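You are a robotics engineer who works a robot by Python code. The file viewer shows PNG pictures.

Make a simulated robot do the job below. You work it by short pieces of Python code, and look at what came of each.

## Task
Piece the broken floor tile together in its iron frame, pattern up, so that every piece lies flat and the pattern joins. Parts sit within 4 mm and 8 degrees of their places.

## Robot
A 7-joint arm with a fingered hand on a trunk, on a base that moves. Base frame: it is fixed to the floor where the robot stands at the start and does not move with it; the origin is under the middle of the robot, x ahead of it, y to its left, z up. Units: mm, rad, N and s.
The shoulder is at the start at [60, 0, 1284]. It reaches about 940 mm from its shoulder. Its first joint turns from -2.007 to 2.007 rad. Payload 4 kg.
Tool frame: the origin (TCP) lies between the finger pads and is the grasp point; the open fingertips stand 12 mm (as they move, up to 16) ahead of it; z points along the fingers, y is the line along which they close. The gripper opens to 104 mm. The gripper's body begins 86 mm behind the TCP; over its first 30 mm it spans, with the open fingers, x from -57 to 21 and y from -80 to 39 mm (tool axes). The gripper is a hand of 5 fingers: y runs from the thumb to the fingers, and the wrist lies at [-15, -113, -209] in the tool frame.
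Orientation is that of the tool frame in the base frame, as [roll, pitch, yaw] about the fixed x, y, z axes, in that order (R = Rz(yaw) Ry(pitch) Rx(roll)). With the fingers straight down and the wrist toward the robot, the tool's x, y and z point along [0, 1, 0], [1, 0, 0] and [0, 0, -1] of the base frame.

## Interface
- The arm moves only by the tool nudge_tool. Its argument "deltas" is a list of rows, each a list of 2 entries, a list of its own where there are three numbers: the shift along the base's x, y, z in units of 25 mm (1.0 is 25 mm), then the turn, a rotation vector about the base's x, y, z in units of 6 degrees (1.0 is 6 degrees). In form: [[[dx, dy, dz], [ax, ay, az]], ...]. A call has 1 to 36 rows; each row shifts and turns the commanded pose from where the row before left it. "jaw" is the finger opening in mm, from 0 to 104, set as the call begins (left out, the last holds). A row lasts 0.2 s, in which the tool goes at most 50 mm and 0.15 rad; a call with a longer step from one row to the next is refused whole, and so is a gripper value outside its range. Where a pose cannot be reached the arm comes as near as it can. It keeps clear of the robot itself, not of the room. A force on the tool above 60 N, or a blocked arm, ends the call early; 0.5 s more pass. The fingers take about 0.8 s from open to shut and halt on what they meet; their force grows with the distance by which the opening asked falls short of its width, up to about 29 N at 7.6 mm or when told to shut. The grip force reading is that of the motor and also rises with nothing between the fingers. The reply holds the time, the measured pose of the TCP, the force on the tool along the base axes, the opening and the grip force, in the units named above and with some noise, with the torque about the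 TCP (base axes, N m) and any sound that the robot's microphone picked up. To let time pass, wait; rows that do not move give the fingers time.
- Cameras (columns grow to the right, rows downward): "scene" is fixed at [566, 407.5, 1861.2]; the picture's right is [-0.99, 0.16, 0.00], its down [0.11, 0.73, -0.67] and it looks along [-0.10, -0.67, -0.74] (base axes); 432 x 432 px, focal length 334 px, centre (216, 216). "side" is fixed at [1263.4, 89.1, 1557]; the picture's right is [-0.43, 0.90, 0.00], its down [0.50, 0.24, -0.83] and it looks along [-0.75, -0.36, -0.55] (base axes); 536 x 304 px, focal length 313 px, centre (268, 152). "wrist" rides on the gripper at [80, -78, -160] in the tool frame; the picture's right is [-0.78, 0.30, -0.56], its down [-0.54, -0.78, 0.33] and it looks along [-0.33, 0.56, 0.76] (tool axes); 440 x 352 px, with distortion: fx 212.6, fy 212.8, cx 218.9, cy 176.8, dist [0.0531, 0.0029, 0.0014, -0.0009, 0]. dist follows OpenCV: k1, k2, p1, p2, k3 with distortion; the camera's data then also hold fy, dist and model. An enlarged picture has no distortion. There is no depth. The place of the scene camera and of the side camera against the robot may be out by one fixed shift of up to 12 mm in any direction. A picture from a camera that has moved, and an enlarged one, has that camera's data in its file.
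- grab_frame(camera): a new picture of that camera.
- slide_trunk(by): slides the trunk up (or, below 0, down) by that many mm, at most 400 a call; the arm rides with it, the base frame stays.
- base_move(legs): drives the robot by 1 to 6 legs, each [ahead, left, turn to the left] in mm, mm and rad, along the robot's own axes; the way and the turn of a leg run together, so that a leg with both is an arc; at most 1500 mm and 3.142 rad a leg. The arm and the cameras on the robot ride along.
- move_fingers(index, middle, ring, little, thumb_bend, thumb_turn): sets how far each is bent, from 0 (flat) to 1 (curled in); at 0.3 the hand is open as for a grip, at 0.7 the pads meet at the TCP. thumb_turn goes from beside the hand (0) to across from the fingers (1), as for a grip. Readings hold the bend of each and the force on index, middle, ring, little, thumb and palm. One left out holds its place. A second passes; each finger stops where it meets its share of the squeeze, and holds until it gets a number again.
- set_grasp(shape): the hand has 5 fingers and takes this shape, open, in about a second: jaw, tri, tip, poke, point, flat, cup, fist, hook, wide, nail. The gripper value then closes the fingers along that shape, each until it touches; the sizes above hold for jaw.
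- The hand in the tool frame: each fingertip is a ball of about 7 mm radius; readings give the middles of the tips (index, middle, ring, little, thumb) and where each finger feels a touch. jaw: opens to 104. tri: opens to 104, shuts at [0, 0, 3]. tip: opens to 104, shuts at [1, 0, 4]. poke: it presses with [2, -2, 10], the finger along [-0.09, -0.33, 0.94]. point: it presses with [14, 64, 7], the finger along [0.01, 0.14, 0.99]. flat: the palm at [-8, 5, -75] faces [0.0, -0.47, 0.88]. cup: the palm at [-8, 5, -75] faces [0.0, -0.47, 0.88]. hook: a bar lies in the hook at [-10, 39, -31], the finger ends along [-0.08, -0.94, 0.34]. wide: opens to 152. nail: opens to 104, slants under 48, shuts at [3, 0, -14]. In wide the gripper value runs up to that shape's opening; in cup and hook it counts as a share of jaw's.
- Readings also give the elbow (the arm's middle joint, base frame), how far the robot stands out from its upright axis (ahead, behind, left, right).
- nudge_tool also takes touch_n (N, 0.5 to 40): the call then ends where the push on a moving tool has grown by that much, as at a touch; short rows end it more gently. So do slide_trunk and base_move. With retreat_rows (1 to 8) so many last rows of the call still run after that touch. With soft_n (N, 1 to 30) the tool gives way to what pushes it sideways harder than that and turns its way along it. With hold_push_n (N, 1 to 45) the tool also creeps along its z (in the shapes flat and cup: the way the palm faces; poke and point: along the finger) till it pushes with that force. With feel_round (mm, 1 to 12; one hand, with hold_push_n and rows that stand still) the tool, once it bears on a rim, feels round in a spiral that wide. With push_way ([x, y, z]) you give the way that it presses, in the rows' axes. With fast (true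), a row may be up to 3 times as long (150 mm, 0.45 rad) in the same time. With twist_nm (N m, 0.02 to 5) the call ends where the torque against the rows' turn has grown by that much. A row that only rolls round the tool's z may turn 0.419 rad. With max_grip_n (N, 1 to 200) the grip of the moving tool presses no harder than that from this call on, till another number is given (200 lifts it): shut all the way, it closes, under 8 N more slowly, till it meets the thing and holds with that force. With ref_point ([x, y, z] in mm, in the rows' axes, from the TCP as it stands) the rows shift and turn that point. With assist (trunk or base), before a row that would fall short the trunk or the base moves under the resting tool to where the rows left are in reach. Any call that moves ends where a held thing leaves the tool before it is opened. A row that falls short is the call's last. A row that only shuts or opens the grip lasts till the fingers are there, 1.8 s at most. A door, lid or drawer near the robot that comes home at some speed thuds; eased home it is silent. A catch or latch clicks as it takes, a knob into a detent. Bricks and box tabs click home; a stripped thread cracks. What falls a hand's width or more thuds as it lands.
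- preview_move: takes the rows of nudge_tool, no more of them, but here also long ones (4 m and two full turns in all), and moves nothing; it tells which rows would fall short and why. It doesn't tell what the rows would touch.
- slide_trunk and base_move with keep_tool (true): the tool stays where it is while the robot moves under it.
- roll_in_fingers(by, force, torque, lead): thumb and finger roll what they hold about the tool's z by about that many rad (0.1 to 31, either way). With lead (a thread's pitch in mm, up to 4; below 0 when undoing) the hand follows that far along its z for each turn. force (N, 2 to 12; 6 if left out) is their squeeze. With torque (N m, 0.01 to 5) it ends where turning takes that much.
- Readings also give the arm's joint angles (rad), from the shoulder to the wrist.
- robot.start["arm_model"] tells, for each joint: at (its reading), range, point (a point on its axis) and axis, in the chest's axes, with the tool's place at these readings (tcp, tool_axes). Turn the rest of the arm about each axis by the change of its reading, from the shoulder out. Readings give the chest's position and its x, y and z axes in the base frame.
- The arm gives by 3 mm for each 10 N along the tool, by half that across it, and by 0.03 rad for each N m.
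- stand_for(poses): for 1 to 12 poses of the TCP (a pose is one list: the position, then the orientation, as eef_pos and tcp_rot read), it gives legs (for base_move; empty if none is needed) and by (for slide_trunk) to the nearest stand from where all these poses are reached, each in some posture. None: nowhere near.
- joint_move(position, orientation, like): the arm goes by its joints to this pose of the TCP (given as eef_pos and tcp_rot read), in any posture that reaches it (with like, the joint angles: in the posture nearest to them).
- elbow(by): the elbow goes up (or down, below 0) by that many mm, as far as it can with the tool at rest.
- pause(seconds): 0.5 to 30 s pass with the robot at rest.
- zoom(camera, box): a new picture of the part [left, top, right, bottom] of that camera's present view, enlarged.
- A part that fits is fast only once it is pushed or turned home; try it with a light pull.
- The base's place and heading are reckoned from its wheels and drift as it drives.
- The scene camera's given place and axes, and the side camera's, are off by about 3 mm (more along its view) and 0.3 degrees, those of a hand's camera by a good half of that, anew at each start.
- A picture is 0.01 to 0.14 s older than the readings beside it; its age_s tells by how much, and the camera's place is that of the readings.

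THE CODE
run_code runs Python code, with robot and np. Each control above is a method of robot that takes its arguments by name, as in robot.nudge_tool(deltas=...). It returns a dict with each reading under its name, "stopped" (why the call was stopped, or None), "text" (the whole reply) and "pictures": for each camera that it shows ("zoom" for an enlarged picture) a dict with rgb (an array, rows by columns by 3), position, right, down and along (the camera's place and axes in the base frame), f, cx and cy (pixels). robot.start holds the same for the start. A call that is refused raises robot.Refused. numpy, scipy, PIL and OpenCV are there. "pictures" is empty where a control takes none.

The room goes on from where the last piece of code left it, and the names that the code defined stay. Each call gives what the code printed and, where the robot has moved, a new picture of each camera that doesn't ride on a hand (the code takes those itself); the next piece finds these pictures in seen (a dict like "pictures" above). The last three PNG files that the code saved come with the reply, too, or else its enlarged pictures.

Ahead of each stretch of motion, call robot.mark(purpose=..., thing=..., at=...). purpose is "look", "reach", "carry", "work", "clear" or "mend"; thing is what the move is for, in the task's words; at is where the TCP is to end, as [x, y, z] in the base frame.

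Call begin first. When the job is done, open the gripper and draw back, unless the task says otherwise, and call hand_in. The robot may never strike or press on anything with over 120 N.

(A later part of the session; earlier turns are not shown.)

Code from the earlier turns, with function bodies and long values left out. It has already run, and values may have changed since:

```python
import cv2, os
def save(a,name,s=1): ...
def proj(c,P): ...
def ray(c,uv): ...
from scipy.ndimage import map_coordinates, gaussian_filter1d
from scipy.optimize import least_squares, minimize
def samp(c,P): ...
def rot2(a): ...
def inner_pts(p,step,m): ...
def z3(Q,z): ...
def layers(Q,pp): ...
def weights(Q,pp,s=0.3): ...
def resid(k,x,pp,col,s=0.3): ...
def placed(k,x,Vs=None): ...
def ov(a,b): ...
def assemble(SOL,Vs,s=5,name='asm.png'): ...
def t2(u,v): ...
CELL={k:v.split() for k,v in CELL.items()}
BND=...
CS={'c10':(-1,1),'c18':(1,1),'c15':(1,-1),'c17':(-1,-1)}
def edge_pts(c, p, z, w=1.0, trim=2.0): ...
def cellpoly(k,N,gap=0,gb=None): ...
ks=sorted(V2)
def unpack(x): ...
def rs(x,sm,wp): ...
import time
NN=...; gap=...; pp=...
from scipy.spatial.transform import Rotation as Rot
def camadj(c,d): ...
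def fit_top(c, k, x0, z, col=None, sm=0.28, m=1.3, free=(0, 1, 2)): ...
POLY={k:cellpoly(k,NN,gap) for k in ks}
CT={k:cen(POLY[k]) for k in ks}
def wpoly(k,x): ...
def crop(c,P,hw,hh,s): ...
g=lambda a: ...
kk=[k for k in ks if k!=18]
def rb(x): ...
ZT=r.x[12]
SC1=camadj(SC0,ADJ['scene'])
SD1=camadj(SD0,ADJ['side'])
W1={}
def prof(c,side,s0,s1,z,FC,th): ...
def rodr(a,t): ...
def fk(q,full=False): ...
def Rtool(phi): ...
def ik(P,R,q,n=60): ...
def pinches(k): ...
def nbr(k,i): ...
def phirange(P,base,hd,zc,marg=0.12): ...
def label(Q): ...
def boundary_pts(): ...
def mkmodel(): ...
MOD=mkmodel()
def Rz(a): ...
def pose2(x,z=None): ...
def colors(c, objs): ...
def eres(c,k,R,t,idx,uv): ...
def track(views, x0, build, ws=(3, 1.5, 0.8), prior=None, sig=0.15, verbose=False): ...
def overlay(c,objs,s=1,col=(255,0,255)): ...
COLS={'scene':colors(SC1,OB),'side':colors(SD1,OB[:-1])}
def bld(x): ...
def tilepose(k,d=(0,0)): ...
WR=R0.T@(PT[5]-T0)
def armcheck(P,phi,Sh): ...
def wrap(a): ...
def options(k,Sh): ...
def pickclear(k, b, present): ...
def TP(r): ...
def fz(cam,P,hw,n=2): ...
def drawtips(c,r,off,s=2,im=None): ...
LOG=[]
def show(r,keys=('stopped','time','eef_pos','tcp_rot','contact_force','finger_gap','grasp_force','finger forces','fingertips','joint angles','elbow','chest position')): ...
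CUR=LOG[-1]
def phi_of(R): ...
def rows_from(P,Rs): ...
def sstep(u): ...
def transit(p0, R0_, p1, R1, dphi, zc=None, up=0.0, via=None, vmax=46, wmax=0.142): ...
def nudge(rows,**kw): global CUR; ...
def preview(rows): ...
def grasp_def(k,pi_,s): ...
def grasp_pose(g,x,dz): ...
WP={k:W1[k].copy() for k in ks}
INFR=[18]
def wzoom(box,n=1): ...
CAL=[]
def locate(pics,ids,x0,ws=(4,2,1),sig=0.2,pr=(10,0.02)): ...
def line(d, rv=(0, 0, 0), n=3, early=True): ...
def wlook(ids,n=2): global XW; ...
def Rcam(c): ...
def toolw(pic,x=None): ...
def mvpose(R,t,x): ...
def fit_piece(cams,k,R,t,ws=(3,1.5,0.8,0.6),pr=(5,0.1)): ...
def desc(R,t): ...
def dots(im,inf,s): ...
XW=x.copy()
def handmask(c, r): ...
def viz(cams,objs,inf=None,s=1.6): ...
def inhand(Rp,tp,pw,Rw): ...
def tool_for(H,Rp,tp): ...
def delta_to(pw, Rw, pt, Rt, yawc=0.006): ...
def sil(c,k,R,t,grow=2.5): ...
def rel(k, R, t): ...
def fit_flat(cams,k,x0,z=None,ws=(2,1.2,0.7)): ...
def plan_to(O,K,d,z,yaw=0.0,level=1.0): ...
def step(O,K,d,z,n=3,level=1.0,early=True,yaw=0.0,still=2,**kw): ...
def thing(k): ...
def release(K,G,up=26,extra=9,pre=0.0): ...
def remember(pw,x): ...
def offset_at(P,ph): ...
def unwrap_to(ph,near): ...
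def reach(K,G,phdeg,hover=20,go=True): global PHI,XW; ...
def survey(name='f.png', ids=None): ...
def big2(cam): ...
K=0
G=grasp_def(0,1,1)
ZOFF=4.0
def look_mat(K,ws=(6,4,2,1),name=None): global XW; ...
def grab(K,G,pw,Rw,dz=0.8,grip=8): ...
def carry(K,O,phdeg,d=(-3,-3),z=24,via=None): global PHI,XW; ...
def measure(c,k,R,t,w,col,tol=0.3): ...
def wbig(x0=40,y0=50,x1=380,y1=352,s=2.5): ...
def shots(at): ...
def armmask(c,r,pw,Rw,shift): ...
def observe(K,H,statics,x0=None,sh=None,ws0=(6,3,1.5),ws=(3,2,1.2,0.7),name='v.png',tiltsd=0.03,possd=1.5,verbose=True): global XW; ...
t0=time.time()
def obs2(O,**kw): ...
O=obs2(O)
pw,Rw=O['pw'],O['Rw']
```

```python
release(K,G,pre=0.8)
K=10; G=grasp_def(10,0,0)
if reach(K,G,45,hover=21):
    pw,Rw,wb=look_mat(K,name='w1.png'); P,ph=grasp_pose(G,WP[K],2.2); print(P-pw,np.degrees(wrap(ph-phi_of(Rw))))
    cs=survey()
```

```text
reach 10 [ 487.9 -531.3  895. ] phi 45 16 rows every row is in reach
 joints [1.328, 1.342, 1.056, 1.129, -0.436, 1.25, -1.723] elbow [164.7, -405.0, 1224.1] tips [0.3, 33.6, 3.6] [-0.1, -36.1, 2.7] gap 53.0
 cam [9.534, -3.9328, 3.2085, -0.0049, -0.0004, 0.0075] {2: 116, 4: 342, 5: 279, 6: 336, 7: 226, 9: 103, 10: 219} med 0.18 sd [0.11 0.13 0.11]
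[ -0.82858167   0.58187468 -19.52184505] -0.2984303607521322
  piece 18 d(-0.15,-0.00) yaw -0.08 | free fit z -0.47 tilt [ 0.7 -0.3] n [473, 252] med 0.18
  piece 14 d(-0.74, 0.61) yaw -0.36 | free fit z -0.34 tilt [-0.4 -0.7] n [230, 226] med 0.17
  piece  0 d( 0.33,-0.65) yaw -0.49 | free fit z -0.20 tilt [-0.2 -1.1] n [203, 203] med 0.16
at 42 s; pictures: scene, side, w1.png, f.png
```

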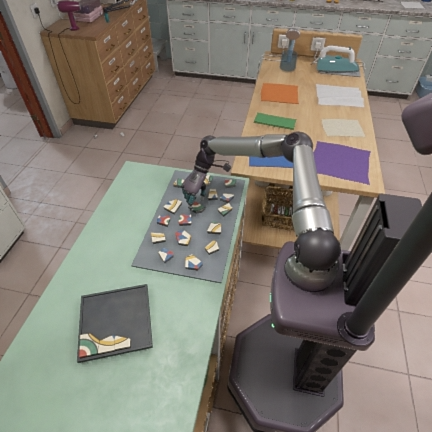

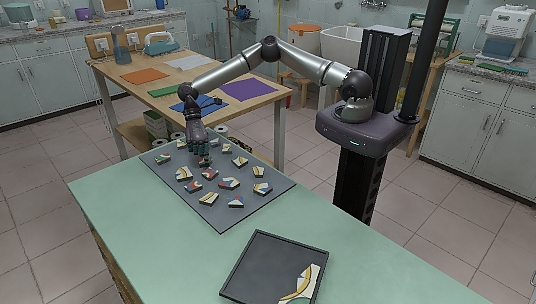

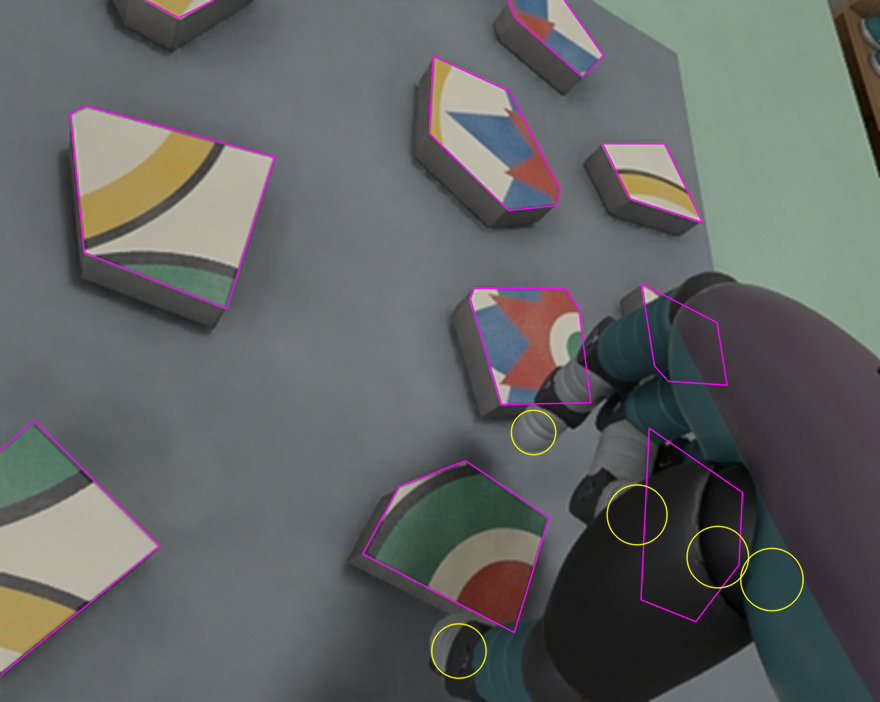

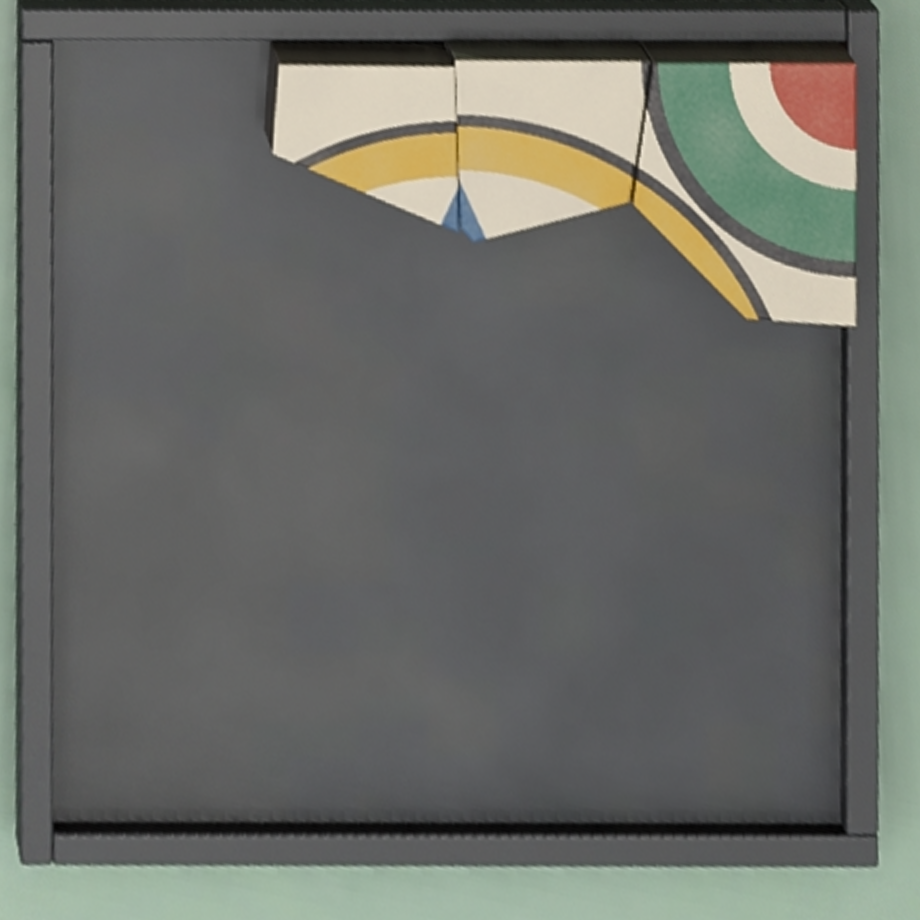

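```python
NB={}
for k in ks:
    P,n,a,b=MOD[k]; p=POLY[k]; t=np.roll(p,-1,0)-p; t/=np.linalg.norm(t,axis=1)[:,None]; nr=np.stack([t[:,1],-t[:,0]],1)
    ei=(n[:,:2]@nr.T).argmax(1); ids=np.array([-1 if nbr(k,i)=='rim' else nbr(k,i) for i in range(len(p))]); NB[k]=np.where(b<0,ids[ei],-2)
measure0=measure
def measure(c,k,R,t,w,col,tol=0.3):
    idx,uv=measure0(c,k,R,t,w,col)
    if k not in INFR or k==c.get('held') or c.get('start'): return idx,uv
    adj=np.isin(NB[k],INFR); keep=~adj[idx]; idx,uv=idx[keep],uv[keep]
    P,n,a,b=MOD[k]; Pw=P@R.T+t; nw=n@R.T; H,W=c['rgb'].shape[:2]; u=proj(c,Pw)
    ok=adj&(u[:,0]>6)&(u[:,0]<W-7)&(u[:,1]>6)&(u[:,1]<H-7)&((Pw-c['position'])@c['along']>30); ij=np.clip(np.round(u).astype(int),0,[W-1,H-1])
    for m in('mask','hmask'):
        if m in c: ok&=~c[m][ij[:,1],ij[:,0]]
    i2=np.where(ok)[0]
    if len(i2)==0: return idx,uv
    st=0.1; e=18; w2=w+0.7; ds=np.arange(-w2-e*st,w2+e*st+1e-6,st); I=samp(c,Pw[i2,None]+ds[None,:,None]*nw[i2,None]); L=I.sum(-1)
    j=gaussian_filter1d(L,3,axis=1)[:,e:-e-1].argmin(1)+e; r=np.arange(len(i2))[:,None]; win=j[:,None]+np.arange(-e,e+1); Lw=L[r,win]
    l0,l1=Lw[:,:4].mean(1),Lw[:,-4:].mean(1); base=l0[:,None]+(l1-l0)[:,None]*np.linspace(0,1,2*e+1); D=1-Lw/base
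    A=I[r,win[:,:4]].mean(1); ca=col[a[i2]]; cs_=(A*ca).sum(1)/np.linalg.norm(A,axis=1)/np.linalg.norm(ca,axis=1); s=l0/ca.sum(1)
    good=(D[:,e]>0.1)&(abs(l1/l0-1)<0.15)&(cs_>0.985)&(s>0.5)&(s<1.45)&(j>e)&(j<len(ds)-e-2)
    Dp=np.clip(D,0,1)**2; cen_=(Dp*ds[win]).sum(1)/np.maximum(Dp.sum(1),1e-6); wd=np.clip(D.sum(1)*st/(1-60/np.maximum(l0,150)),0,3)
    dd=cen_-wd/2
    return np.r_[idx,i2[good]],np.vstack([uv,proj(c,Pw[i2[good]]+dd[good,None]*nw[i2[good]])])
for cams in(cs[:1],cs[1:],cs):
    for k in INFR:
        x,inf=fit_flat(cams,k,WP[k],ws=(1.5,0.8,0.8)); print([n for n,c in cams],k,rel(k,*pose2(x)),inf['n'],'%.2f'%inf['med'],inf['sd'][:2].round(2))
        if len(cams)==2: WP[k]=x
c=fz('scene',np.r_[tilepose(14)[:2],ZT]+[-15,0,0],24,3); save(c['rgb'],'f.png',2.5)
```

```text
['scene'] 18 d(-0.27, 0.06) z 0.00 yaw -0.12 tilt [0. 0.] [473] 0.15 [0.05 0.04]
['scene'] 14 d(-0.33, 0.58) z 0.00 yaw -0.43 tilt [0. 0.] [248] 0.17 [0.07 0.04]
['scene'] 0 d(0.07, -0.65) z 0.00 yaw -0.63 tilt [0. 0.] [225] 0.15 [0.07 0.04]
['side'] 18 d(-0.02, -0.02) z 0.00 yaw -0.12 tilt [0. 0.] [250] 0.21 [0.08 0.08]
['side'] 14 d(-0.21, 0.46) z 0.00 yaw -0.49 tilt [0. 0.] [248] 0.20 [0.08 0.04]
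['side'] 0 d(0.15, -0.72) z 0.00 yaw -0.71 tilt [0. 0.] [224] 0.20 [0.08 0.04]
['scene', 'side'] 18 d(-0.19, 0.03) z 0.00 yaw -0.11 tilt [0. 0.] [473, 251] 0.18 [0.04 0.04]
['scene', 'side'] 14 d(-0.29, 0.54) z 0.00 yaw -0.46 tilt [0. 0.] [248, 247] 0.20 [0.05 0.03]
['scene', 'side'] 0 d(0.09, -0.67) z 0.00 yaw -0.67 tilt [0. 0.] [225, 226] 0.19 [0.05 0.03]
at 42 s; pictures: f.png
```

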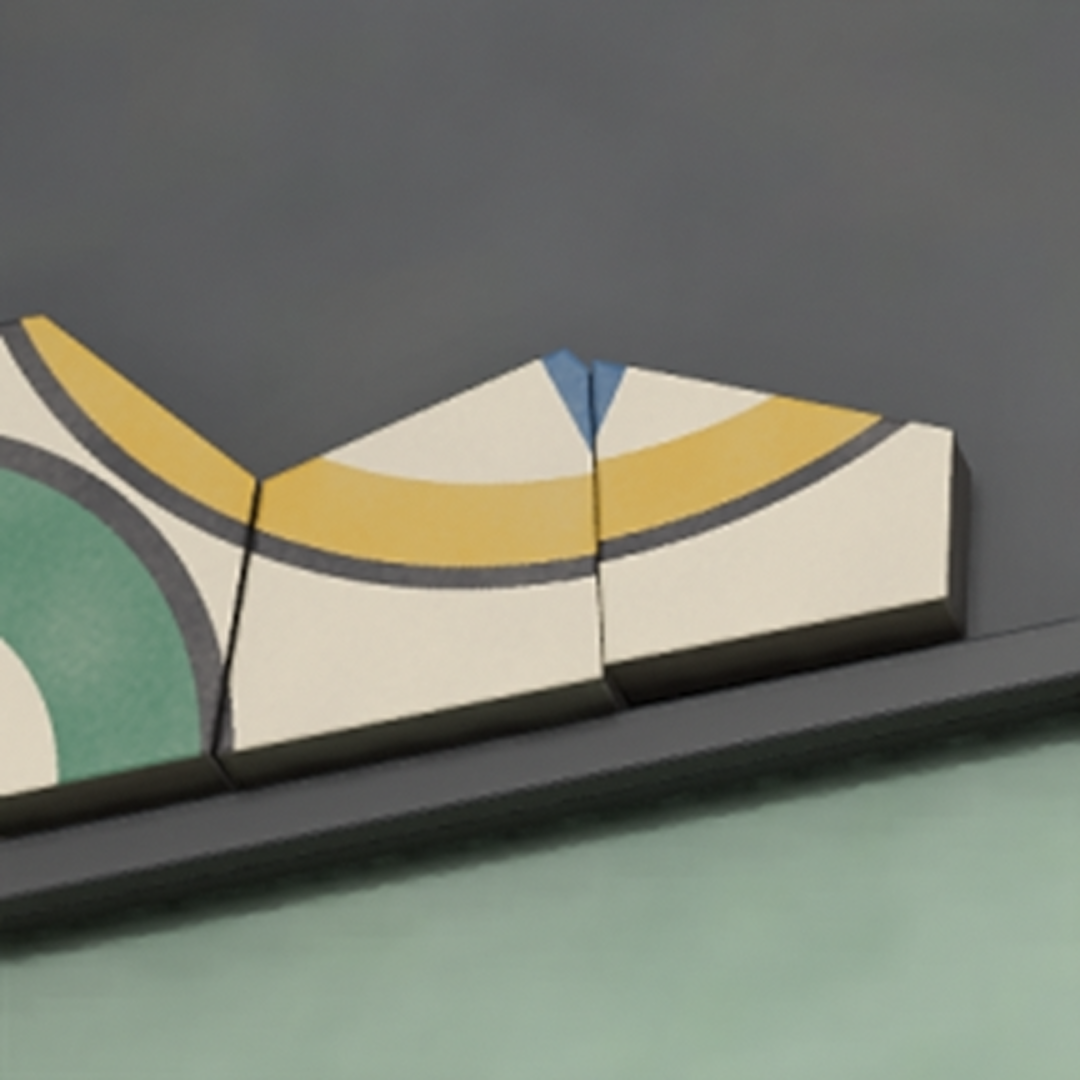

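```python
ZOFF=3.9
O=grab(K,G,pw,Rw,dz=2.0)
if O and O['ok'] and carry(K,O,-88,d=(-3,-1.5)):
    O=observe(K,O['H'],INFR,ws0=(6,4,3,1.5),ws=(4,3,2,1.2,0.7))
```

```text
cam [8.9551, -2.6331, 4.3871, -0.0013, -0.0011, 0.0078] {2: 49, 4: 343, 5: 278, 6: 336, 7: 178, 9: 114, 10: 175} med 0.18 sd [0.1  0.13 0.11]
 left over (tool axes) [-0.96 -1.11  0.12] [-0.1   0.05  0.23]
 gap 35.6 of 41.0 [6.7, 0.1, 0.1, 0.0, 6.7, 0.1] [0.5, 24.6, 3.8] [0.5, -26.8, 2.9] [-0.06, -0.19, 0.02]
 piece moved [-0.36  0.85  1.04] [0.8 0.3 1.1] [147, 127, 119] med 0.19 in hand [-0.79 -2.72  1.56]
carry 10 [723.  -24.2 898.5] phi -89 22 rows every row is in reach
 joints [-0.578, 0.901, 0.148, 1.48, 2.332, -1.154, -0.789] elbow [479.6, -11.2, 1362.4] gap 35.1 [6.3, 0.0, 0.1, 0.0, 6.3, 0.0]
 cam [3.9572, -2.909, 4.3169, -0.0033, 0.002, 0.0065] n [141, 0, 189] 729 med 0.15 sd [0.14 0.08 0.16] [0.3  0.17 0.17]
 in hand [-1.48 -0.74  3.69] turned [0.3 1.5 1.4]
 ==> d(-6.44, -2.92) z 21.49 yaw -1.15 tilt [-1.6 -0.1]
at 50 s; pictures: scene, side, v.png
```

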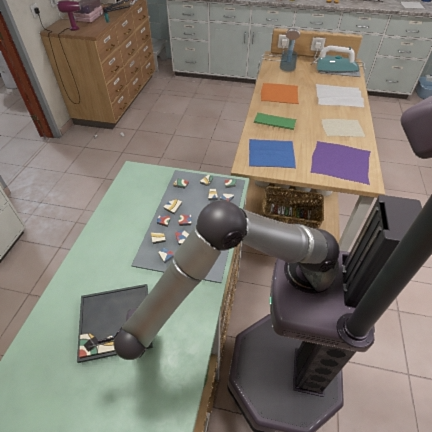

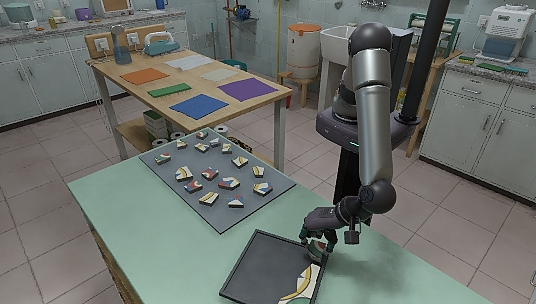

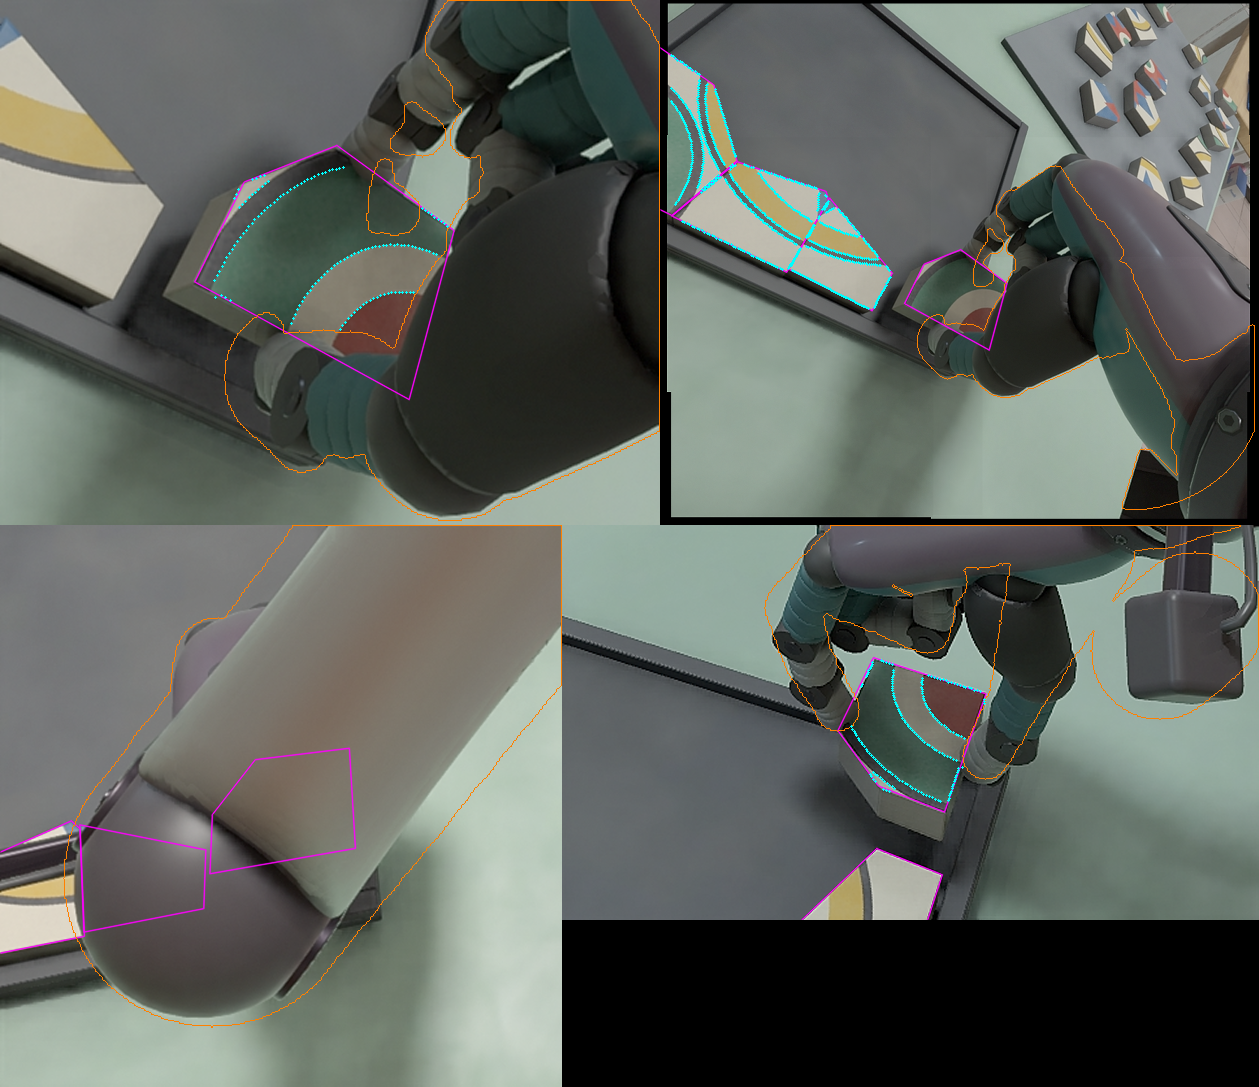

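```python
print([l.get('touch') for l in LOG[-3:]]); print([(l['fingertips'][0],l['fingertips'][4]) for l in LOG[-3:]])
pw,Rw=O['pw'],O['Rw']
c=fz('side',pw,22,3); im=overlay(dict(c,rgb=255*(c['rgb']/255)**0.6),[(K,(O['R'],O['t']))],2.5); save(drawtips(c,CUR,pw-TP(CUR)[0],2.5,im),'h1.png')
```

```text
[None, [[0.0, 20.1, 3.8], None, None, None, [-0.2, -20.6, 2.1]], [[-0.1, 20.0, 4.4], None, None, None, [0.2, -20.9, 2.7]]]
[([0.3, 33.6, 3.6], [-0.1, -36.1, 2.7]), ([0.5, 24.6, 3.8], [0.5, -26.8, 2.9]), ([0.5, 24.6, 3.8], [-0.4, -26.6, 2.9])]
at 50 s; pictures: h1.png
```

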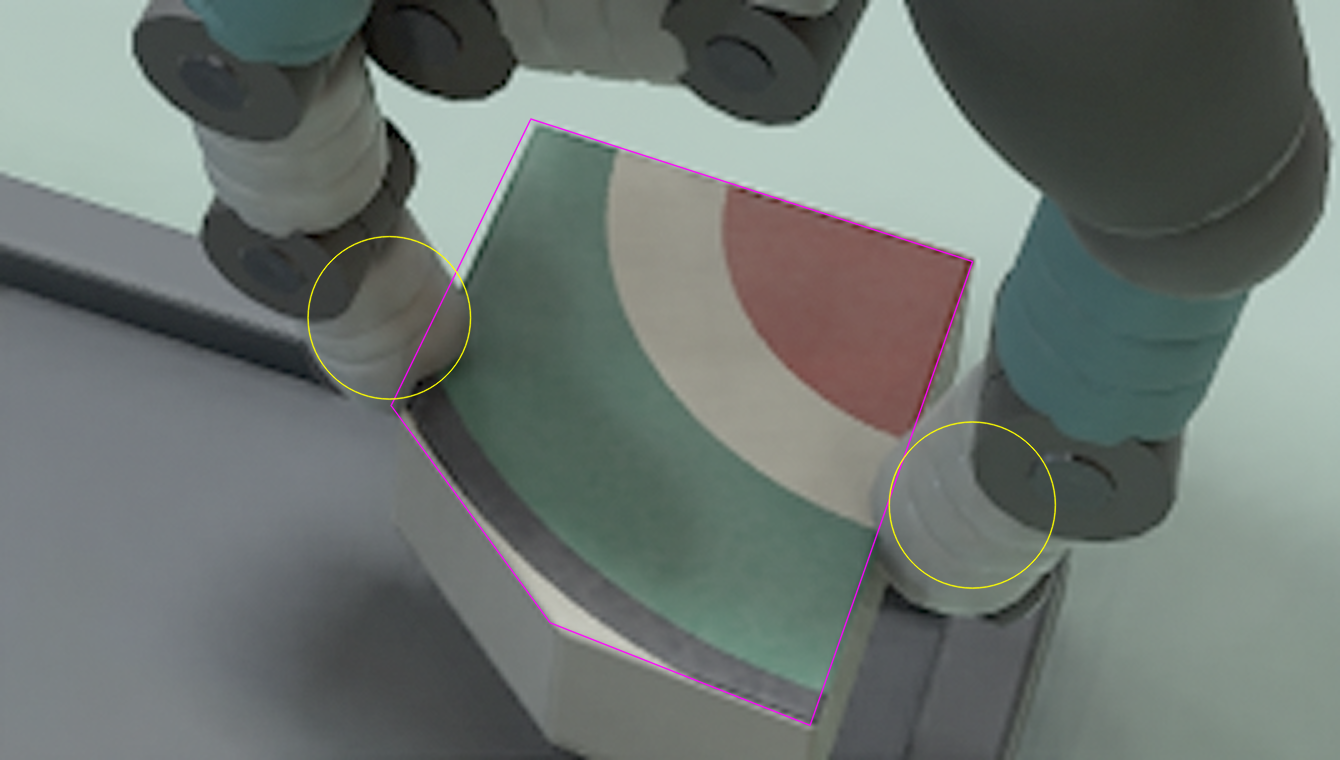

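```python
r=step(O,K,(-1.8,-0.8),8,n=3,still=1); O=obs2(O,name=None)
```

```text
 cmd [  4.65   2.38 -13.54] [-0.11  1.63  1.15] read [  5.8   0.6 -14.7] F [-0.3, -0.3, -0.3] ff [6.5, 0.0, 0.1, 0.0, 6.4, 0.2] gap 35.4
 cam [4.8413, -2.8913, 6.1492, -0.0067, 0.0049, 0.0058] n [130, 0, 188] 736 med 0.15 sd [0.14 0.09 0.17] [0.29 0.18 0.2 ]
 in hand [-0.85 -0.92  3.76] turned [-0.1  0.6  0.9]
 ==> d(-1.13, -1.44) z 7.79 yaw -1.46 tilt [-0.3  0. ]
at 51 s; pictures: scene, side, 322_zoom.png, 323_zoom.png, 324_zoom.png
```

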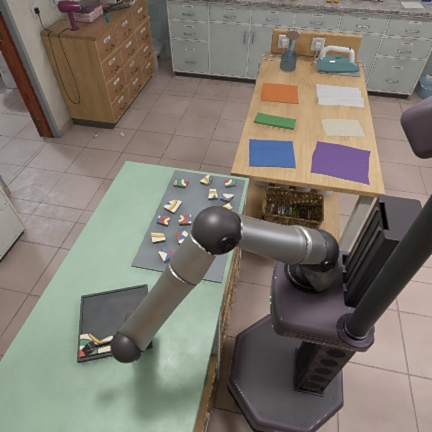

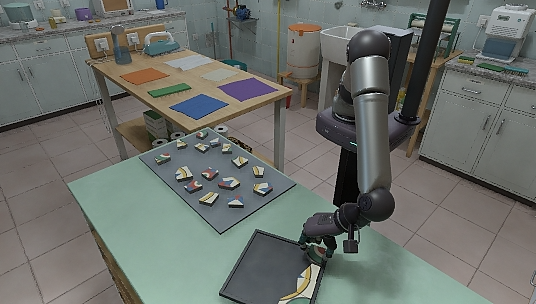

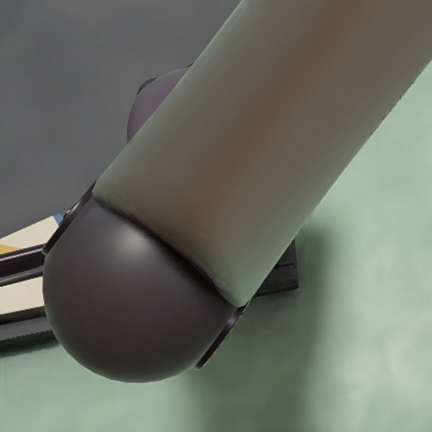

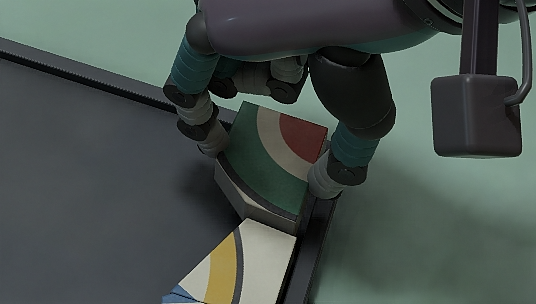

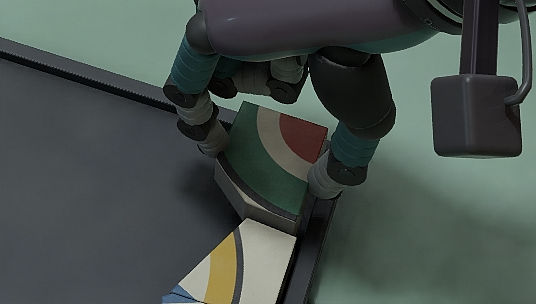

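```python
def lin(I): return 255*(np.clip(I,0,255)/255)**2.2
def samp_lin(c,P):
    if '_lin' not in c or c['_lin'][0] is not c['rgb']:
        key=id(c['rgb'])
        if key not in LINC:
            if len(LINC)>40: LINC.clear()
            LINC[key]=(c['rgb'],lin(c['rgb']).astype(np.float32))
        L=LINC[key][1]
    uv=proj(c,P).astype(np.float32)
    return np.stack([map_coordinates(L[...,i],[uv[...,1],uv[...,0]],order=1,mode='nearest') for i in range(3)],-1)
LINC={}
def measure0(c,k,R,t,w,col,tol=0.3):
    P,n,a,b=MOD[k]; Pw=P@R.T+t; nw=n@R.T; H,W=c['rgb'].shape[:2]
    uv=proj(c,Pw); ok=(uv[:,0]>4)&(uv[:,0]<W-5)&(uv[:,1]>4)&(uv[:,1]<H-5)&((Pw-c['position'])@c['along']>30)
    ij=np.clip(np.round(uv).astype(int),0,[W-1,H-1])
    if 'mask' in c: ok&=~c['mask'][ij[:,1],ij[:,0]]
    if 'hmask' in c and k!=c['held']: ok&=~c['hmask'][ij[:,1],ij[:,0]]
    idx=np.where(ok)[0]
    if len(idx)==0: return idx,np.zeros((0,2))
    st=0.1; e=11; ds=np.arange(-w-e*st,w+e*st+1e-6,st)
    Il=gaussian_filter1d(samp_lin(c,Pw[idx,None]+ds[None,:,None]*nw[idx,None]),2.8,axis=1); Is=255*(np.maximum(Il,0)/255)**(1/2.2)
    out=b[idx]<0; A=Is[:,:-2*e]; B=Is[:,2*e:]; G=np.gradient(Is,axis=1)[:,e:-e]/st; Gl=np.gradient(Il,axis=1)[:,e:-e]/st
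    best=None
    for haze in(0,25,50):
        cc=(col-haze)*col[0].mean()/(col[0].mean()-haze); ca=cc[a[idx]]; cb=cc[b[idx]]; cb0=np.where(out[:,None],0,cb)
        s=np.clip(((A*ca[:,None]).sum(-1)+(B*cb0[:,None]).sum(-1))/((ca*ca).sum(-1)+(cb0*cb0).sum(-1))[:,None],0.36 if k==c.get('held') else 0.42,1.35)
        def mism(J,cc): return np.linalg.norm(J-s[...,None]*cc[:,None],axis=-1)/(np.maximum(np.linalg.norm(cc,axis=-1),190)[:,None]*s)
        ma=mism(A,ca); mb=np.where(out[:,None],0,mism(B,cb))
        d=np.where(out[:,None,None],B-A,(cb-ca)[:,None]*s[...,None]); dn=np.linalg.norm(d,axis=-1)
        if haze==0: g=(G*d).sum(-1)/np.maximum(dn,1)
        con=np.linalg.norm(B-A,axis=-1)
        good=(ma<np.where(out,0.1,0.19)[:,None])&(mb<0.23)&(con>np.where(out[:,None],32*s,0.45*dn))
        best=good if best is None else best|good
    good=best&~(out[:,None]&(a[idx]==0)[:,None]&(B.sum(-1)>A.sum(-1)))&(g>9)
    r=np.arange(len(idx)); j0=np.where(good,g,-1).argmax(1); dl=(Il[:,2*e:]-Il[:,:-2*e])[r,j0]; gl=(Gl*dl[:,None]).sum(-1)/np.maximum(np.linalg.norm(dl,axis=-1),1e-3)[:,None]
    near=np.abs(np.arange(g.shape[1])[None]-j0[:,None])<=5
    j=np.where(near,gl,-1e9).argmax(1); j1=np.clip(j,1,g.shape[1]-2); g0,g1,g2=gl[r,j1-1],gl[r,j1],gl[r,j1+1]
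    ok=good[r,j0]&(j==j1)&(g1>=g0)&(g1>=g2)&(g1>0)
    dd=ds[e:-e][j1]+st*0.5*(g0-g2)/np.minimum(g0-2*g1+g2,-1e-6)
    return idx[ok],proj(c,Pw[idx[ok]]+dd[ok,None]*nw[idx[ok]])
VIEWS=[('scene',SC1,ks),('side',SD1,ks)]+[('wrist',camadj(c,x),[k for k in kk]) for _,c,x in CAL[2:4]]
for nm,c,ids in VIEWS[2:]: c['mask']=handmask(c,CAL[2][0])
pk=[k for k in pp if k not in('h','ph')]; nn=[n for n in NN if n not in CS]
def pack(h,gap,NN,Wk,pp,cams):
    x=[h,gap]
    for n in nn: x+=[NN[n][1-BND[n][0]]] if n in BND else list(NN[n])
    for k in ks: x+=list(Wk[k])
    x+=[pp[k] for k in pk]; return np.r_[x,cams]
def origin_pose(k,x): return np.r_[x[:2]-rot2(x[2])@CT[k],x[2]]
xm=pack(pp['h'],0.3,NN,{k:origin_pose(k,W1[k]) for k in ks},pp,np.zeros(6*3+2))
OLD=dict(NN=dict(NN),pp=dict(pp),gap=gap,POLY=dict(POLY),CT=dict(CT),MOD=dict(MOD),W1=dict(W1))
def collect(w):
    D=[]
    for v,(nm,c,ids) in enumerate(VIEWS):
        for k in ids:
            idx,uv=measure0(c,k,*pose2(W1[k]),w,COLS[nm])
            if len(idx)<40: continue
            P,n,a,b=MOD[k]; q=P[idx,:2]+CT[k]; o=b[idx]<0
            li=np.abs(np.array([d for d,_ in layers(q,pp)])).argmin(0); p=POLY[k]; t=np.roll(p,-1,0)-p; t/=np.linalg.norm(t,axis=1)[:,None]
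            ei=(n[idx,:2]@np.stack([t[:,1],-t[:,0]],1).T).argmax(1); D.append((v,k,uv,o,li,ei))
    return D
def mres(x,D,split=False):
    h,gap,N_,S_,p_,cm=unpack(x); cs_=[VIEWS[0][1]]+[camadj(VIEWS[i+1][1],cm[6*i:6*i+6]) for i in range(3)]; out=[]
    for v,k,uv,o,li,ei in D:
        c=cs_[v]; d=ray(c,uv); nrm=np.array([cm[18],cm[19],1.]); t=((np.array([550,-400,ZT])-c['position'])@nrm)/(d@nrm)
        q=((c['position']+d*t[:,None])[:,:2]-S_[k][:2])@rot2(S_[k][2]); r=np.empty(len(q))
        p=np.array([N_[n] for n in CELL[k]]); tt=np.roll(p,-1,0)-p; tt/=np.linalg.norm(tt,axis=1)[:,None]; nr=np.stack([tt[:,1],-tt[:,0]],1)
        r[o]=((q[o]-p[ei[o]])*nr[ei[o]]).sum(1)+gap
        r[~o]=np.array([d for d,_ in layers(q[~o],p_)])[li[~o],np.arange((~o).sum())]; out.append(r)
    if split: return out
    return np.r_[np.concatenate(out)/0.15,cm[:18]/np.tile([2,2,2,.003,.003,.003],3),cm[18:]/0.002]
D=collect(1.0); t0=time.time()
o_=least_squares(mres,xm,args=(D,),loss='cauchy',f_scale=1.5,x_scale='jac',max_nfev=12); xm=o_.x
h_,gap_,N_,S_,p_,cm=unpack(xm); print(time.time()-t0,h_,gap_,{k:round(float(v/h_),4) for k,v in p_.items()},cm.round(4))
rr=mres(xm,D,True)
for v in range(4):
    a=np.concatenate([r[d[3]] for r,d in zip(rr,D) if d[0]==v]); b=np.concatenate([r[~d[3]] for r,d in zip(rr,D) if d[0]==v])
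    print(v,len(a),np.median(a).round(3),np.median(abs(a)).round(3),len(b),np.median(abs(b)).round(3))
print({n:(N_[n]-NN[n]).round(1).tolist() for n in nn})
```

```text
Traceback (most recent call last):
  File "code49", line 74, in <module>
    o_=least_squares(mres,xm,args=(D,),loss='cauchy',f_scale=1.5,x_scale='jac',max_nfev=12); xm=o_.x
  File "code49", line 64, in mres
    h,gap,N_,S_,p_,cm=unpack(x); cs_=[VIEWS[0][1]]+[camadj(VIEWS[i+1][1],cm[6*i:6*i+6]) for i in range(3)]; out=[]
                                                           ~~~~~^^^^^
IndexError: list index out of range
at 51 s; pictures: none, as the robot has not moved
```

```python
VIEWS=[('scene',SC1,ks),('side',SD1,ks)]+[('wrist',camadj(c,x),[k for k in kk]) for _,c,x in CAL[1:3]]
for nm,c,ids in VIEWS[2:]: c['mask']=handmask(c,CAL[2][0])
D=collect(1.0); t0=time.time()
o_=least_squares(mres,xm,args=(D,),loss='cauchy',f_scale=1.5,x_scale='jac',max_nfev=14); xm=o_.x
h_,gap_,N_,S_,p_,cm=unpack(xm); print(time.time()-t0,h_,gap_,{k:round(float(v/h_),4) for k,v in p_.items()},cm.round(4))
rr=mres(xm,D,True)
for v in range(4):
    a=np.concatenate([r[d[3]] for r,d in zip(rr,D) if d[0]==v]); b=np.concatenate([r[~d[3]] for r,d in zip(rr,D) if d[0]==v])
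    print(v,len(a),np.median(a).round(3),np.median(abs(a)).round(3),len(b),np.median(abs(b)).round(3))
print({n:(N_[n]-NN[n]).round(1).tolist() for n in nn})
```

```text
19.253705978393555 99.44438169133342 0.35598912665435745 {'g': 0.0904, 'w': 0.1706, 'ro': 0.461, 'ri': 0.26, 'bo': 0.7028, 'bi': 0.4002, 'y0': 0.7208, 'y1': 0.8307, 'd1': 0.8601, 'c0': 0.2211, 'c1': 0.3208, 'c2': 0.5007, 'c3': 0.541, 'h': 1.0, 'ph': 0.0} [ 0.0327 -0.0059  0.0336 -0.     -0.      0.     -0.0206  0.0596  0.0137
  0.0001  0.0001  0.0003 -0.003   0.0572 -0.009   0.      0.0001  0.0003
  0.0002  0.    ]
0 2287 0.006 0.108 3004 0.086
1 2051 -0.008 0.13 2865 0.082
2 706 0.018 0.123 974 0.093
3 496 0.016 0.115 742 0.078
{'a': [14.5, -0.0], 'b': [0.2, -0.0], 'c': [0.0, -0.0], 'd': [-0.0, 0.0], 'e': [-0.0, 0.1], 'f': [-0.0, 0.2], 'g': [-1.6, 0.0], 'h': [0.1, 0.0], 'i': [-0.0, 0.0], 'j': [0.0, 0.1], 'k': [0.0, 0.2], 'l': [0.0, 0.4], 'm': [0.0, 0.1], 'n': [-0.1, 0.0], 'o': [0.0, -0.1], 'p': [0.1, -0.1], 'q': [-0.1, 0.0], 'r': [-0.2, 0.1], 's': [-0.2, -0.1], 't': [0.1, -0.0], 'u': [0.1, 0.0], 'v': [0.1, -0.1], 'w': [0.2, 0.1], 'x': [-0.2, 0.2], 'y': [0.0, 0.3], 'z': [-0.3, -0.1], 'A': [-0.3, 0.1], 'B': [-0.0, -0.0], 'C': [-0.1, -0.0], 'D': [0.1, -0.2], 'E': [-0.0, 0.3], 'F': [0.1, -0.1]}
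at 51 s; pictures: none, as the robot has not moved
```

```python
N2=dict(N_); N2['a']=NN['a'].copy(); N2['g']=NN['g'].copy()
xm=pack(h_,gap_,N2,S_,p_,cm)
o_=least_squares(mres,xm,args=(D,),loss='soft_l1',f_scale=1.0,x_scale='jac',max_nfev=10); xm=o_.x
h_,gap_,N_,S_,p_,cm=unpack(xm); print(h_,gap_); print({n:(N_[n]-NN[n]).round(1).tolist() for n in nn})
rr=mres(xm,D,True)
for k in ks:
    s=''
    for i in range(len(CELL[k])):
        e=np.concatenate([r[d[3]&(d[5]==i)] for r,d in zip(rr,D) if d[1]==k]); s+=' %s:%d/%.2f'%(nbr(k,i),len(e),np.median(e) if len(e) else 0)
    print(k,s)
```

```text
98.97564840388074 0.234705210300567
{'a': [0.2, -0.5], 'b': [0.1, -0.5], 'c': [-0.2, -0.5], 'd': [-0.5, -0.1], 'e': [-0.5, 0.3], 'f': [-0.5, 0.4], 'g': [-2.2, 0.5], 'h': [0.1, 0.5], 'i': [0.0, 0.5], 'j': [0.5, 0.5], 'k': [0.5, 0.2], 'l': [0.5, 0.3], 'm': [0.5, -0.2], 'n': [0.1, -0.4], 'o': [0.2, -0.4], 'p': [0.1, -0.3], 'q': [-0.2, -0.2], 'r': [-0.4, -0.2], 's': [-0.5, -0.2], 't': [-0.3, -0.1], 'u': [-0.1, 0.1], 'v': [-0.1, 0.2], 'w': [0.1, 0.5], 'x': [-0.0, 0.4], 'y': [0.3, 0.5], 'z': [-0.0, 0.1], 'A': [-0.0, -0.0], 'B': [0.2, -0.1], 'C': [-0.1, -0.2], 'D': [0.1, -0.3], 'E': [-0.0, 0.3], 'F': [0.0, 0.0]}
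0  10:38/-0.00 1:68/-0.09 14:52/-0.11 rim:73/-0.00
1  10:18/0.03 6:66/-0.03 7:68/0.03 4:32/-0.01 14:2/-0.39 0:73/-0.10
2  9:12/-0.24 5:82/-0.07 12:47/0.02 8:12/-0.07 7:29/-0.22
3  5:36/0.07 rim:80/-0.08 15:14/-0.03 16:16/0.05 12:38/-0.19
4  1:43/-0.01 7:17/0.01 8:93/0.06 11:52/-0.03 18:74/-0.00 14:80/-0.07
5  17:71/0.14 rim:86/-0.05 3:51/0.07 2:138/0.05
6  rim:131/-0.08 13:74/-0.05 7:4/-0.05 1:64/-0.04 10:14/0.16
7  13:110/0.11 2:106/-0.02 8:62/0.02 4:20/0.11 1:101/0.02 6:8/-0.02
8  7:90/0.01 2:24/-0.03 12:90/0.08 11:102/0.02 4:106/0.09
9  rim:60/0.29 17:48/0.27 2:26/0.16 13:81/-0.07
10  rim:64/-0.15 6:51/-0.00 1:15/0.01 0:12/-0.03 rim:131/-0.02
11  4:58/-0.05 8:55/0.11 16:156/-0.01 rim:230/0.06 18:38/-0.02
12  2:55/0.29 3:73/0.26 16:32/-0.07 8:58/0.11
13  rim:46/-0.13 9:156/-0.06 7:89/0.02 6:118/-0.05
14  0:52/-0.12 1:5/0.12 4:117/-0.07 18:80/0.02 rim:145/0.04
15  3:0/0.00 rim:64/0.07 rim:50/0.01 16:72/0.11
16  12:38/0.07 3:15/-0.17 15:37/0.21 rim:31/0.01 11:90/0.02
17  rim:51/-0.02 rim:50/-0.03 5:29/-0.06 9:67/0.07
18  14:26/0.01 4:74/0.01 11:25/-0.00 rim:53/-0.32 rim:50/-0.07
at 51 s; pictures: none, as the robot has not moved
```

```python
RAT=dict(g=.09,w=.17,ro=.46,ri=.26,bo=.70,bi=.40,y0=.72,y1=.83,d1=.86,c0=.22,c1=.32,c2=.50,c3=.54)
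pn={k:RAT[k]*99.5 for k in pk}
xa=pack(99.5,0.35,NN,{k:origin_pose(k,W1[k]) for k in ks},pn,np.zeros(20)); nv=2+sum(1 if n in BND else 2 for n in nn); ip=nv+3*len(ks)
def m2(x):
    y=x.copy(); y[ip:ip+len(pk)]=[RAT[k]*x[0] for k in pk]
    return np.r_[mres(y,D),(x[2:nv]-xa[2:nv])/0.3,(x[ip:ip+len(pk)]-xa[ip:ip+len(pk)]),(x[nv:ip]-xa[nv:ip])/np.tile([3,3,0.03],len(ks))]
xs=np.r_[np.ones(nv),np.tile([1,1,0.01],len(ks)),np.ones(len(pk)),np.tile([1,1,1,.001,.001,.001],3),.001,.001]
xm=xa.copy()
for loss in('soft_l1','cauchy'):
    o_=least_squares(m2,xm,loss=loss,f_scale=1.3,x_scale=xs,max_nfev=25); xm=o_.x; print(o_.cost,o_.status,xm[:2])
xm[ip:ip+len(pk)]=[RAT[k]*xm[0] for k in pk]
h_,gap_,N_,S_,p_,cm=unpack(xm); print({n:(N_[n]-NN[n]).round(1).tolist() for n in nn}); rr=mres(xm,D,True)
for k in ks:
    s=''
    for i in range(len(CELL[k])):
        e=np.concatenate([r[d[3]&(d[5]==i)] for r,d in zip(rr,D) if d[1]==k]); s+=' %s:%d/%.2f'%(nbr(k,i),len(e),np.median(e) if len(e) else 0)
    print(k,s)
```

```text
7201.235318520923 2 [99.06326445  0.2593786 ]
4973.644801933083 0 [99.09532054  0.28407863]
{'a': [0.2, -0.4], 'b': [0.1, -0.4], 'c': [-0.2, -0.4], 'd': [-0.4, -0.1], 'e': [-0.4, 0.1], 'f': [-0.4, 0.4], 'g': [-1.6, 0.4], 'h': [0.0, 0.4], 'i': [0.3, 0.4], 'j': [0.4, 0.1], 'k': [0.4, 0.1], 'l': [0.4, 0.3], 'm': [0.4, -0.1], 'n': [0.1, -0.3], 'o': [0.2, -0.3], 'p': [0.1, -0.3], 'q': [-0.1, -0.2], 'r': [-0.4, -0.2], 's': [-0.4, -0.2], 't': [-0.1, -0.1], 'u': [-0.1, 0.1], 'v': [-0.1, 0.2], 'w': [0.0, 0.3], 'x': [-0.1, 0.4], 'y': [-0.3, 0.8], 'z': [-0.0, 0.1], 'A': [-0.1, -0.0], 'B': [0.2, -0.1], 'C': [-0.1, -0.1], 'D': [0.1, -0.3], 'E': [0.0, 0.3], 'F': [0.1, 0.0]}
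0  10:38/-0.00 1:68/-0.06 14:52/-0.04 rim:73/-0.02
1  10:18/-0.00 6:66/0.01 7:68/0.08 4:32/0.04 14:2/-0.35 0:73/-0.06
2  9:12/-0.73 5:82/-0.03 12:47/0.06 8:12/-0.00 7:29/-0.12
3  5:36/0.09 rim:80/-0.11 15:14/-0.02 16:16/0.10 12:38/-0.21
4  1:43/0.04 7:17/0.08 8:93/0.17 11:52/-0.01 18:74/-0.01 14:80/-0.05
5  17:71/0.07 rim:86/-0.10 3:51/0.11 2:138/0.02
6  rim:131/-0.11 13:74/-0.05 7:4/-0.03 1:64/0.02 10:14/0.22
7  13:110/0.13 2:106/0.01 8:62/0.07 4:20/0.14 1:101/0.06 6:8/-0.02
8  7:90/0.07 2:24/0.06 12:90/0.12 11:102/0.04 4:106/0.10
9  rim:60/0.19 17:48/0.47 2:26/0.51 13:81/-0.11
10  rim:64/-0.10 6:51/0.08 1:15/-0.02 0:12/-0.04 rim:131/0.01
11  4:58/-0.01 8:55/0.21 16:156/-0.01 rim:230/0.02 18:38/-0.02
12  2:55/0.40 3:73/0.36 16:32/-0.06 8:58/0.16
13  rim:46/-0.20 9:156/-0.07 7:89/0.09 6:118/-0.05
14  0:52/-0.05 1:5/0.20 4:117/-0.05 18:80/0.02 rim:145/0.01
15  3:0/0.00 rim:64/0.08 rim:50/0.05 16:72/0.12
16  12:38/0.09 3:15/-0.09 15:37/0.31 rim:31/-0.04 11:90/0.00
17  rim:51/0.00 rim:50/-0.02 5:29/0.01 9:67/0.03
18  14:26/0.01 4:74/0.01 11:25/-0.02 rim:53/-0.34 rim:50/-0.03
at 51 s; pictures: none, as the robot has not moved
```

```python
LN={}; EL={}
for k in ks:
    p=np.array([NN[n] for n in CELL[k]]); EL[k]=[]
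    for i in range(len(p)):
        j=nbr(k,i); a,b=p[i],p[(i+1)%len(p)]; t=(b-a)/np.linalg.norm(b-a); n=np.array([t[1],-t[0]])
        if j=='rim': EL[k].append(('rim',np.round(n)))
        else:
            key=(min(k,j),max(k,j))
            if k<j: LN[key]=((a+b)/2,np.arctan2(n[1],n[0]),np.linalg.norm(b-a))
            EL[k].append((key,1 if k<j else -1))
lk=list(LN); li_={k:i for i,k in enumerate(lk)}
def lines(k,h,gap,L):
    nr=[];of=[]
    for key,s in EL[k]:
        if key=='rim': nr.append(s); of.append(h-gap)
        else:
            m,a,_=LN[key]; da,do=L[li_[key]]; n=np.array([np.cos(a+da),np.sin(a+da)]); nr.append(s*n); of.append(s*(n@m+do)-gap)
    return np.array(nr),np.array(of)
def un3(x):
    i=2+2*len(lk); return x[0],x[1],x[2:i].reshape(-1,2),dict(zip(ks,x[i:i+57].reshape(-1,3))),x[i+57:]
def m3(x,D,split=False):
    h,gap,L,S_,cm=un3(x); p_={k:RAT[k]*h for k in pk}; p_['h']=h; p_['ph']=0
    cs_=[VIEWS[0][1]]+[camadj(VIEWS[i+1][1],cm[6*i:6*i+6]) for i in range(3)]; out=[]; LL={k:lines(k,h,gap,L) for k in ks}
    for v,k,uv,o,li,ei in D:
        c=cs_[v]; d=ray(c,uv); nrm=np.array([cm[18],cm[19],1.]); t=((np.array([550,-400,ZT])-c['position'])@nrm)/(d@nrm)
        q=((c['position']+d*t[:,None])[:,:2]-S_[k][:2])@rot2(S_[k][2]); r=np.empty(len(q)); nr,of=LL[k]
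        r[o]=(q[o]*nr[ei[o]]).sum(1)-of[ei[o]]
        r[~o]=np.array([d for d,_ in layers(q[~o],p_)])[li[~o],np.arange((~o).sum())]; out.append(r)
    if split: return out
    return np.r_[np.concatenate(out)/0.15,cm[:18]/np.tile([2,2,2,.003,.003,.003],3),cm[18:]/0.002,L[:,0]/0.01,L[:,1]/0.3]
x3=np.r_[99.5,0.35,np.zeros(2*len(lk)),np.concatenate([origin_pose(k,W1[k]) for k in ks]),np.zeros(20)]
xs=np.r_[1,1,np.tile([.02,1],len(lk)),np.tile([1,1,0.01],len(ks)),np.tile([1,1,1,.001,.001,.001],3),.001,.001]
def irls(x,D,its=6):
    for it in range(its):
        r=m3(x,D); w=1/np.sqrt(1+(r/1.5)**2); w[-(20+2*len(lk)):]=1
        J=np.stack([(m3(x+xs[i]*1e-3*np.eye(len(x))[i],D)-r)/1e-3 for i in range(len(x))],1)
        dx=np.linalg.solve((J*w[:,None]**2).T@J+1e-3*np.eye(len(x)),-(J*w[:,None]**2).T@r); x=x+dx*xs
    return x
x3=irls(x3,D); h_,gap_,L_,S_,cm=un3(x3); print(h_,gap_,cm.round(4)); rr=m3(x3,D,True); print(np.median(np.abs(np.concatenate(rr))))
print({k:(round(float(np.degrees(l[0])),1),round(float(l[1]),2)) for k,l in zip(lk,L_) if abs(l[0])>0.008 or abs(l[1])>0.25})
for k in ks:
    s=''
    for i in range(len(CELL[k])):
        e=np.concatenate([r[d[3]&(d[5]==i)] for r,d in zip(rr,D) if d[1]==k]); s+=' %s:%d/%.2f'%(nbr(k,i),len(e),np.median(e) if len(e) else 0)
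    print(k,s)
```

```text
99.08862355610286 0.2818800909238394 [-9.022e-01  6.968e-01  8.444e-01 -5.000e-04 -1.300e-03  4.000e-04
 -1.149e-01  7.460e-02 -4.430e-02 -2.000e-04 -5.000e-04  6.000e-04
 -7.960e-02  8.620e-02 -1.000e-02 -4.000e-04 -4.000e-04  5.000e-04
 -7.000e-04  3.000e-04]
0.08989321860128685
{(0, 1): (0.1, 0.26), (1, 10): (-0.1, -0.27), (1, 14): (-0.0, -0.35), (2, 9): (0.2, -0.37), (2, 5): (-0.3, -0.54), (2, 12): (-1.7, -0.22), (2, 7): (0.8, 0.12), (3, 15): (0.1, -0.3), (3, 16): (-0.7, 0.25), (3, 12): (2.5, -0.13), (4, 7): (0.5, 0.04), (4, 18): (-0.1, -0.42), (5, 17): (1.4, 0.02), (8, 11): (0.5, -0.13), (9, 17): (-1.4, 0.06), (14, 18): (-0.4, -0.27), (15, 16): (0.2, 0.34)}
0  10:38/-0.00 1:68/-0.06 14:52/-0.04 rim:73/-0.02
1  10:18/-0.02 6:66/0.02 7:68/0.07 4:32/0.01 14:2/-0.19 0:73/-0.06
2  9:12/-0.00 5:82/-0.01 12:47/0.13 8:12/0.04 7:29/-0.11
3  5:36/0.08 rim:80/-0.12 15:14/0.01 16:16/-0.01 12:38/0.01
4  1:43/0.01 7:17/0.17 8:93/0.18 11:52/-0.01 18:74/-0.01 14:80/-0.06
5  17:71/0.02 rim:86/-0.12 3:51/0.06 2:138/-0.02
6  rim:131/-0.12 13:74/-0.05 7:4/-0.03 1:64/0.02 10:14/0.23
7  13:110/0.12 2:106/-0.01 8:62/0.08 4:20/0.06 1:101/0.06 6:8/-0.03
8  7:90/0.06 2:24/0.04 12:90/0.07 11:102/0.03 4:106/0.10
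9  rim:60/0.16 17:48/0.12 2:26/0.04 13:81/-0.18
10  rim:64/-0.10 6:51/0.08 1:15/-0.01 0:12/-0.05 rim:131/0.00
11  4:58/-0.00 8:55/0.14 16:156/-0.00 rim:230/0.02 18:38/-0.01
12  2:55/0.17 3:73/0.01 16:32/0.00 8:58/0.17
13  rim:46/-0.18 9:156/-0.06 7:89/0.09 6:118/-0.05
14  0:52/-0.05 1:5/0.02 4:117/-0.05 18:80/0.01 rim:145/0.01
15  3:0/0.00 rim:64/0.09 rim:50/0.05 16:72/0.14
16  12:38/-0.01 3:15/0.01 15:37/0.26 rim:31/-0.03 11:90/-0.00
17  rim:51/0.00 rim:50/-0.01 5:29/0.02 9:67/0.24
18  14:26/0.01 4:74/0.00 11:25/-0.02 rim:53/-0.34 rim:50/-0.03
at 51 s; pictures: none, as the robot has not moved
```

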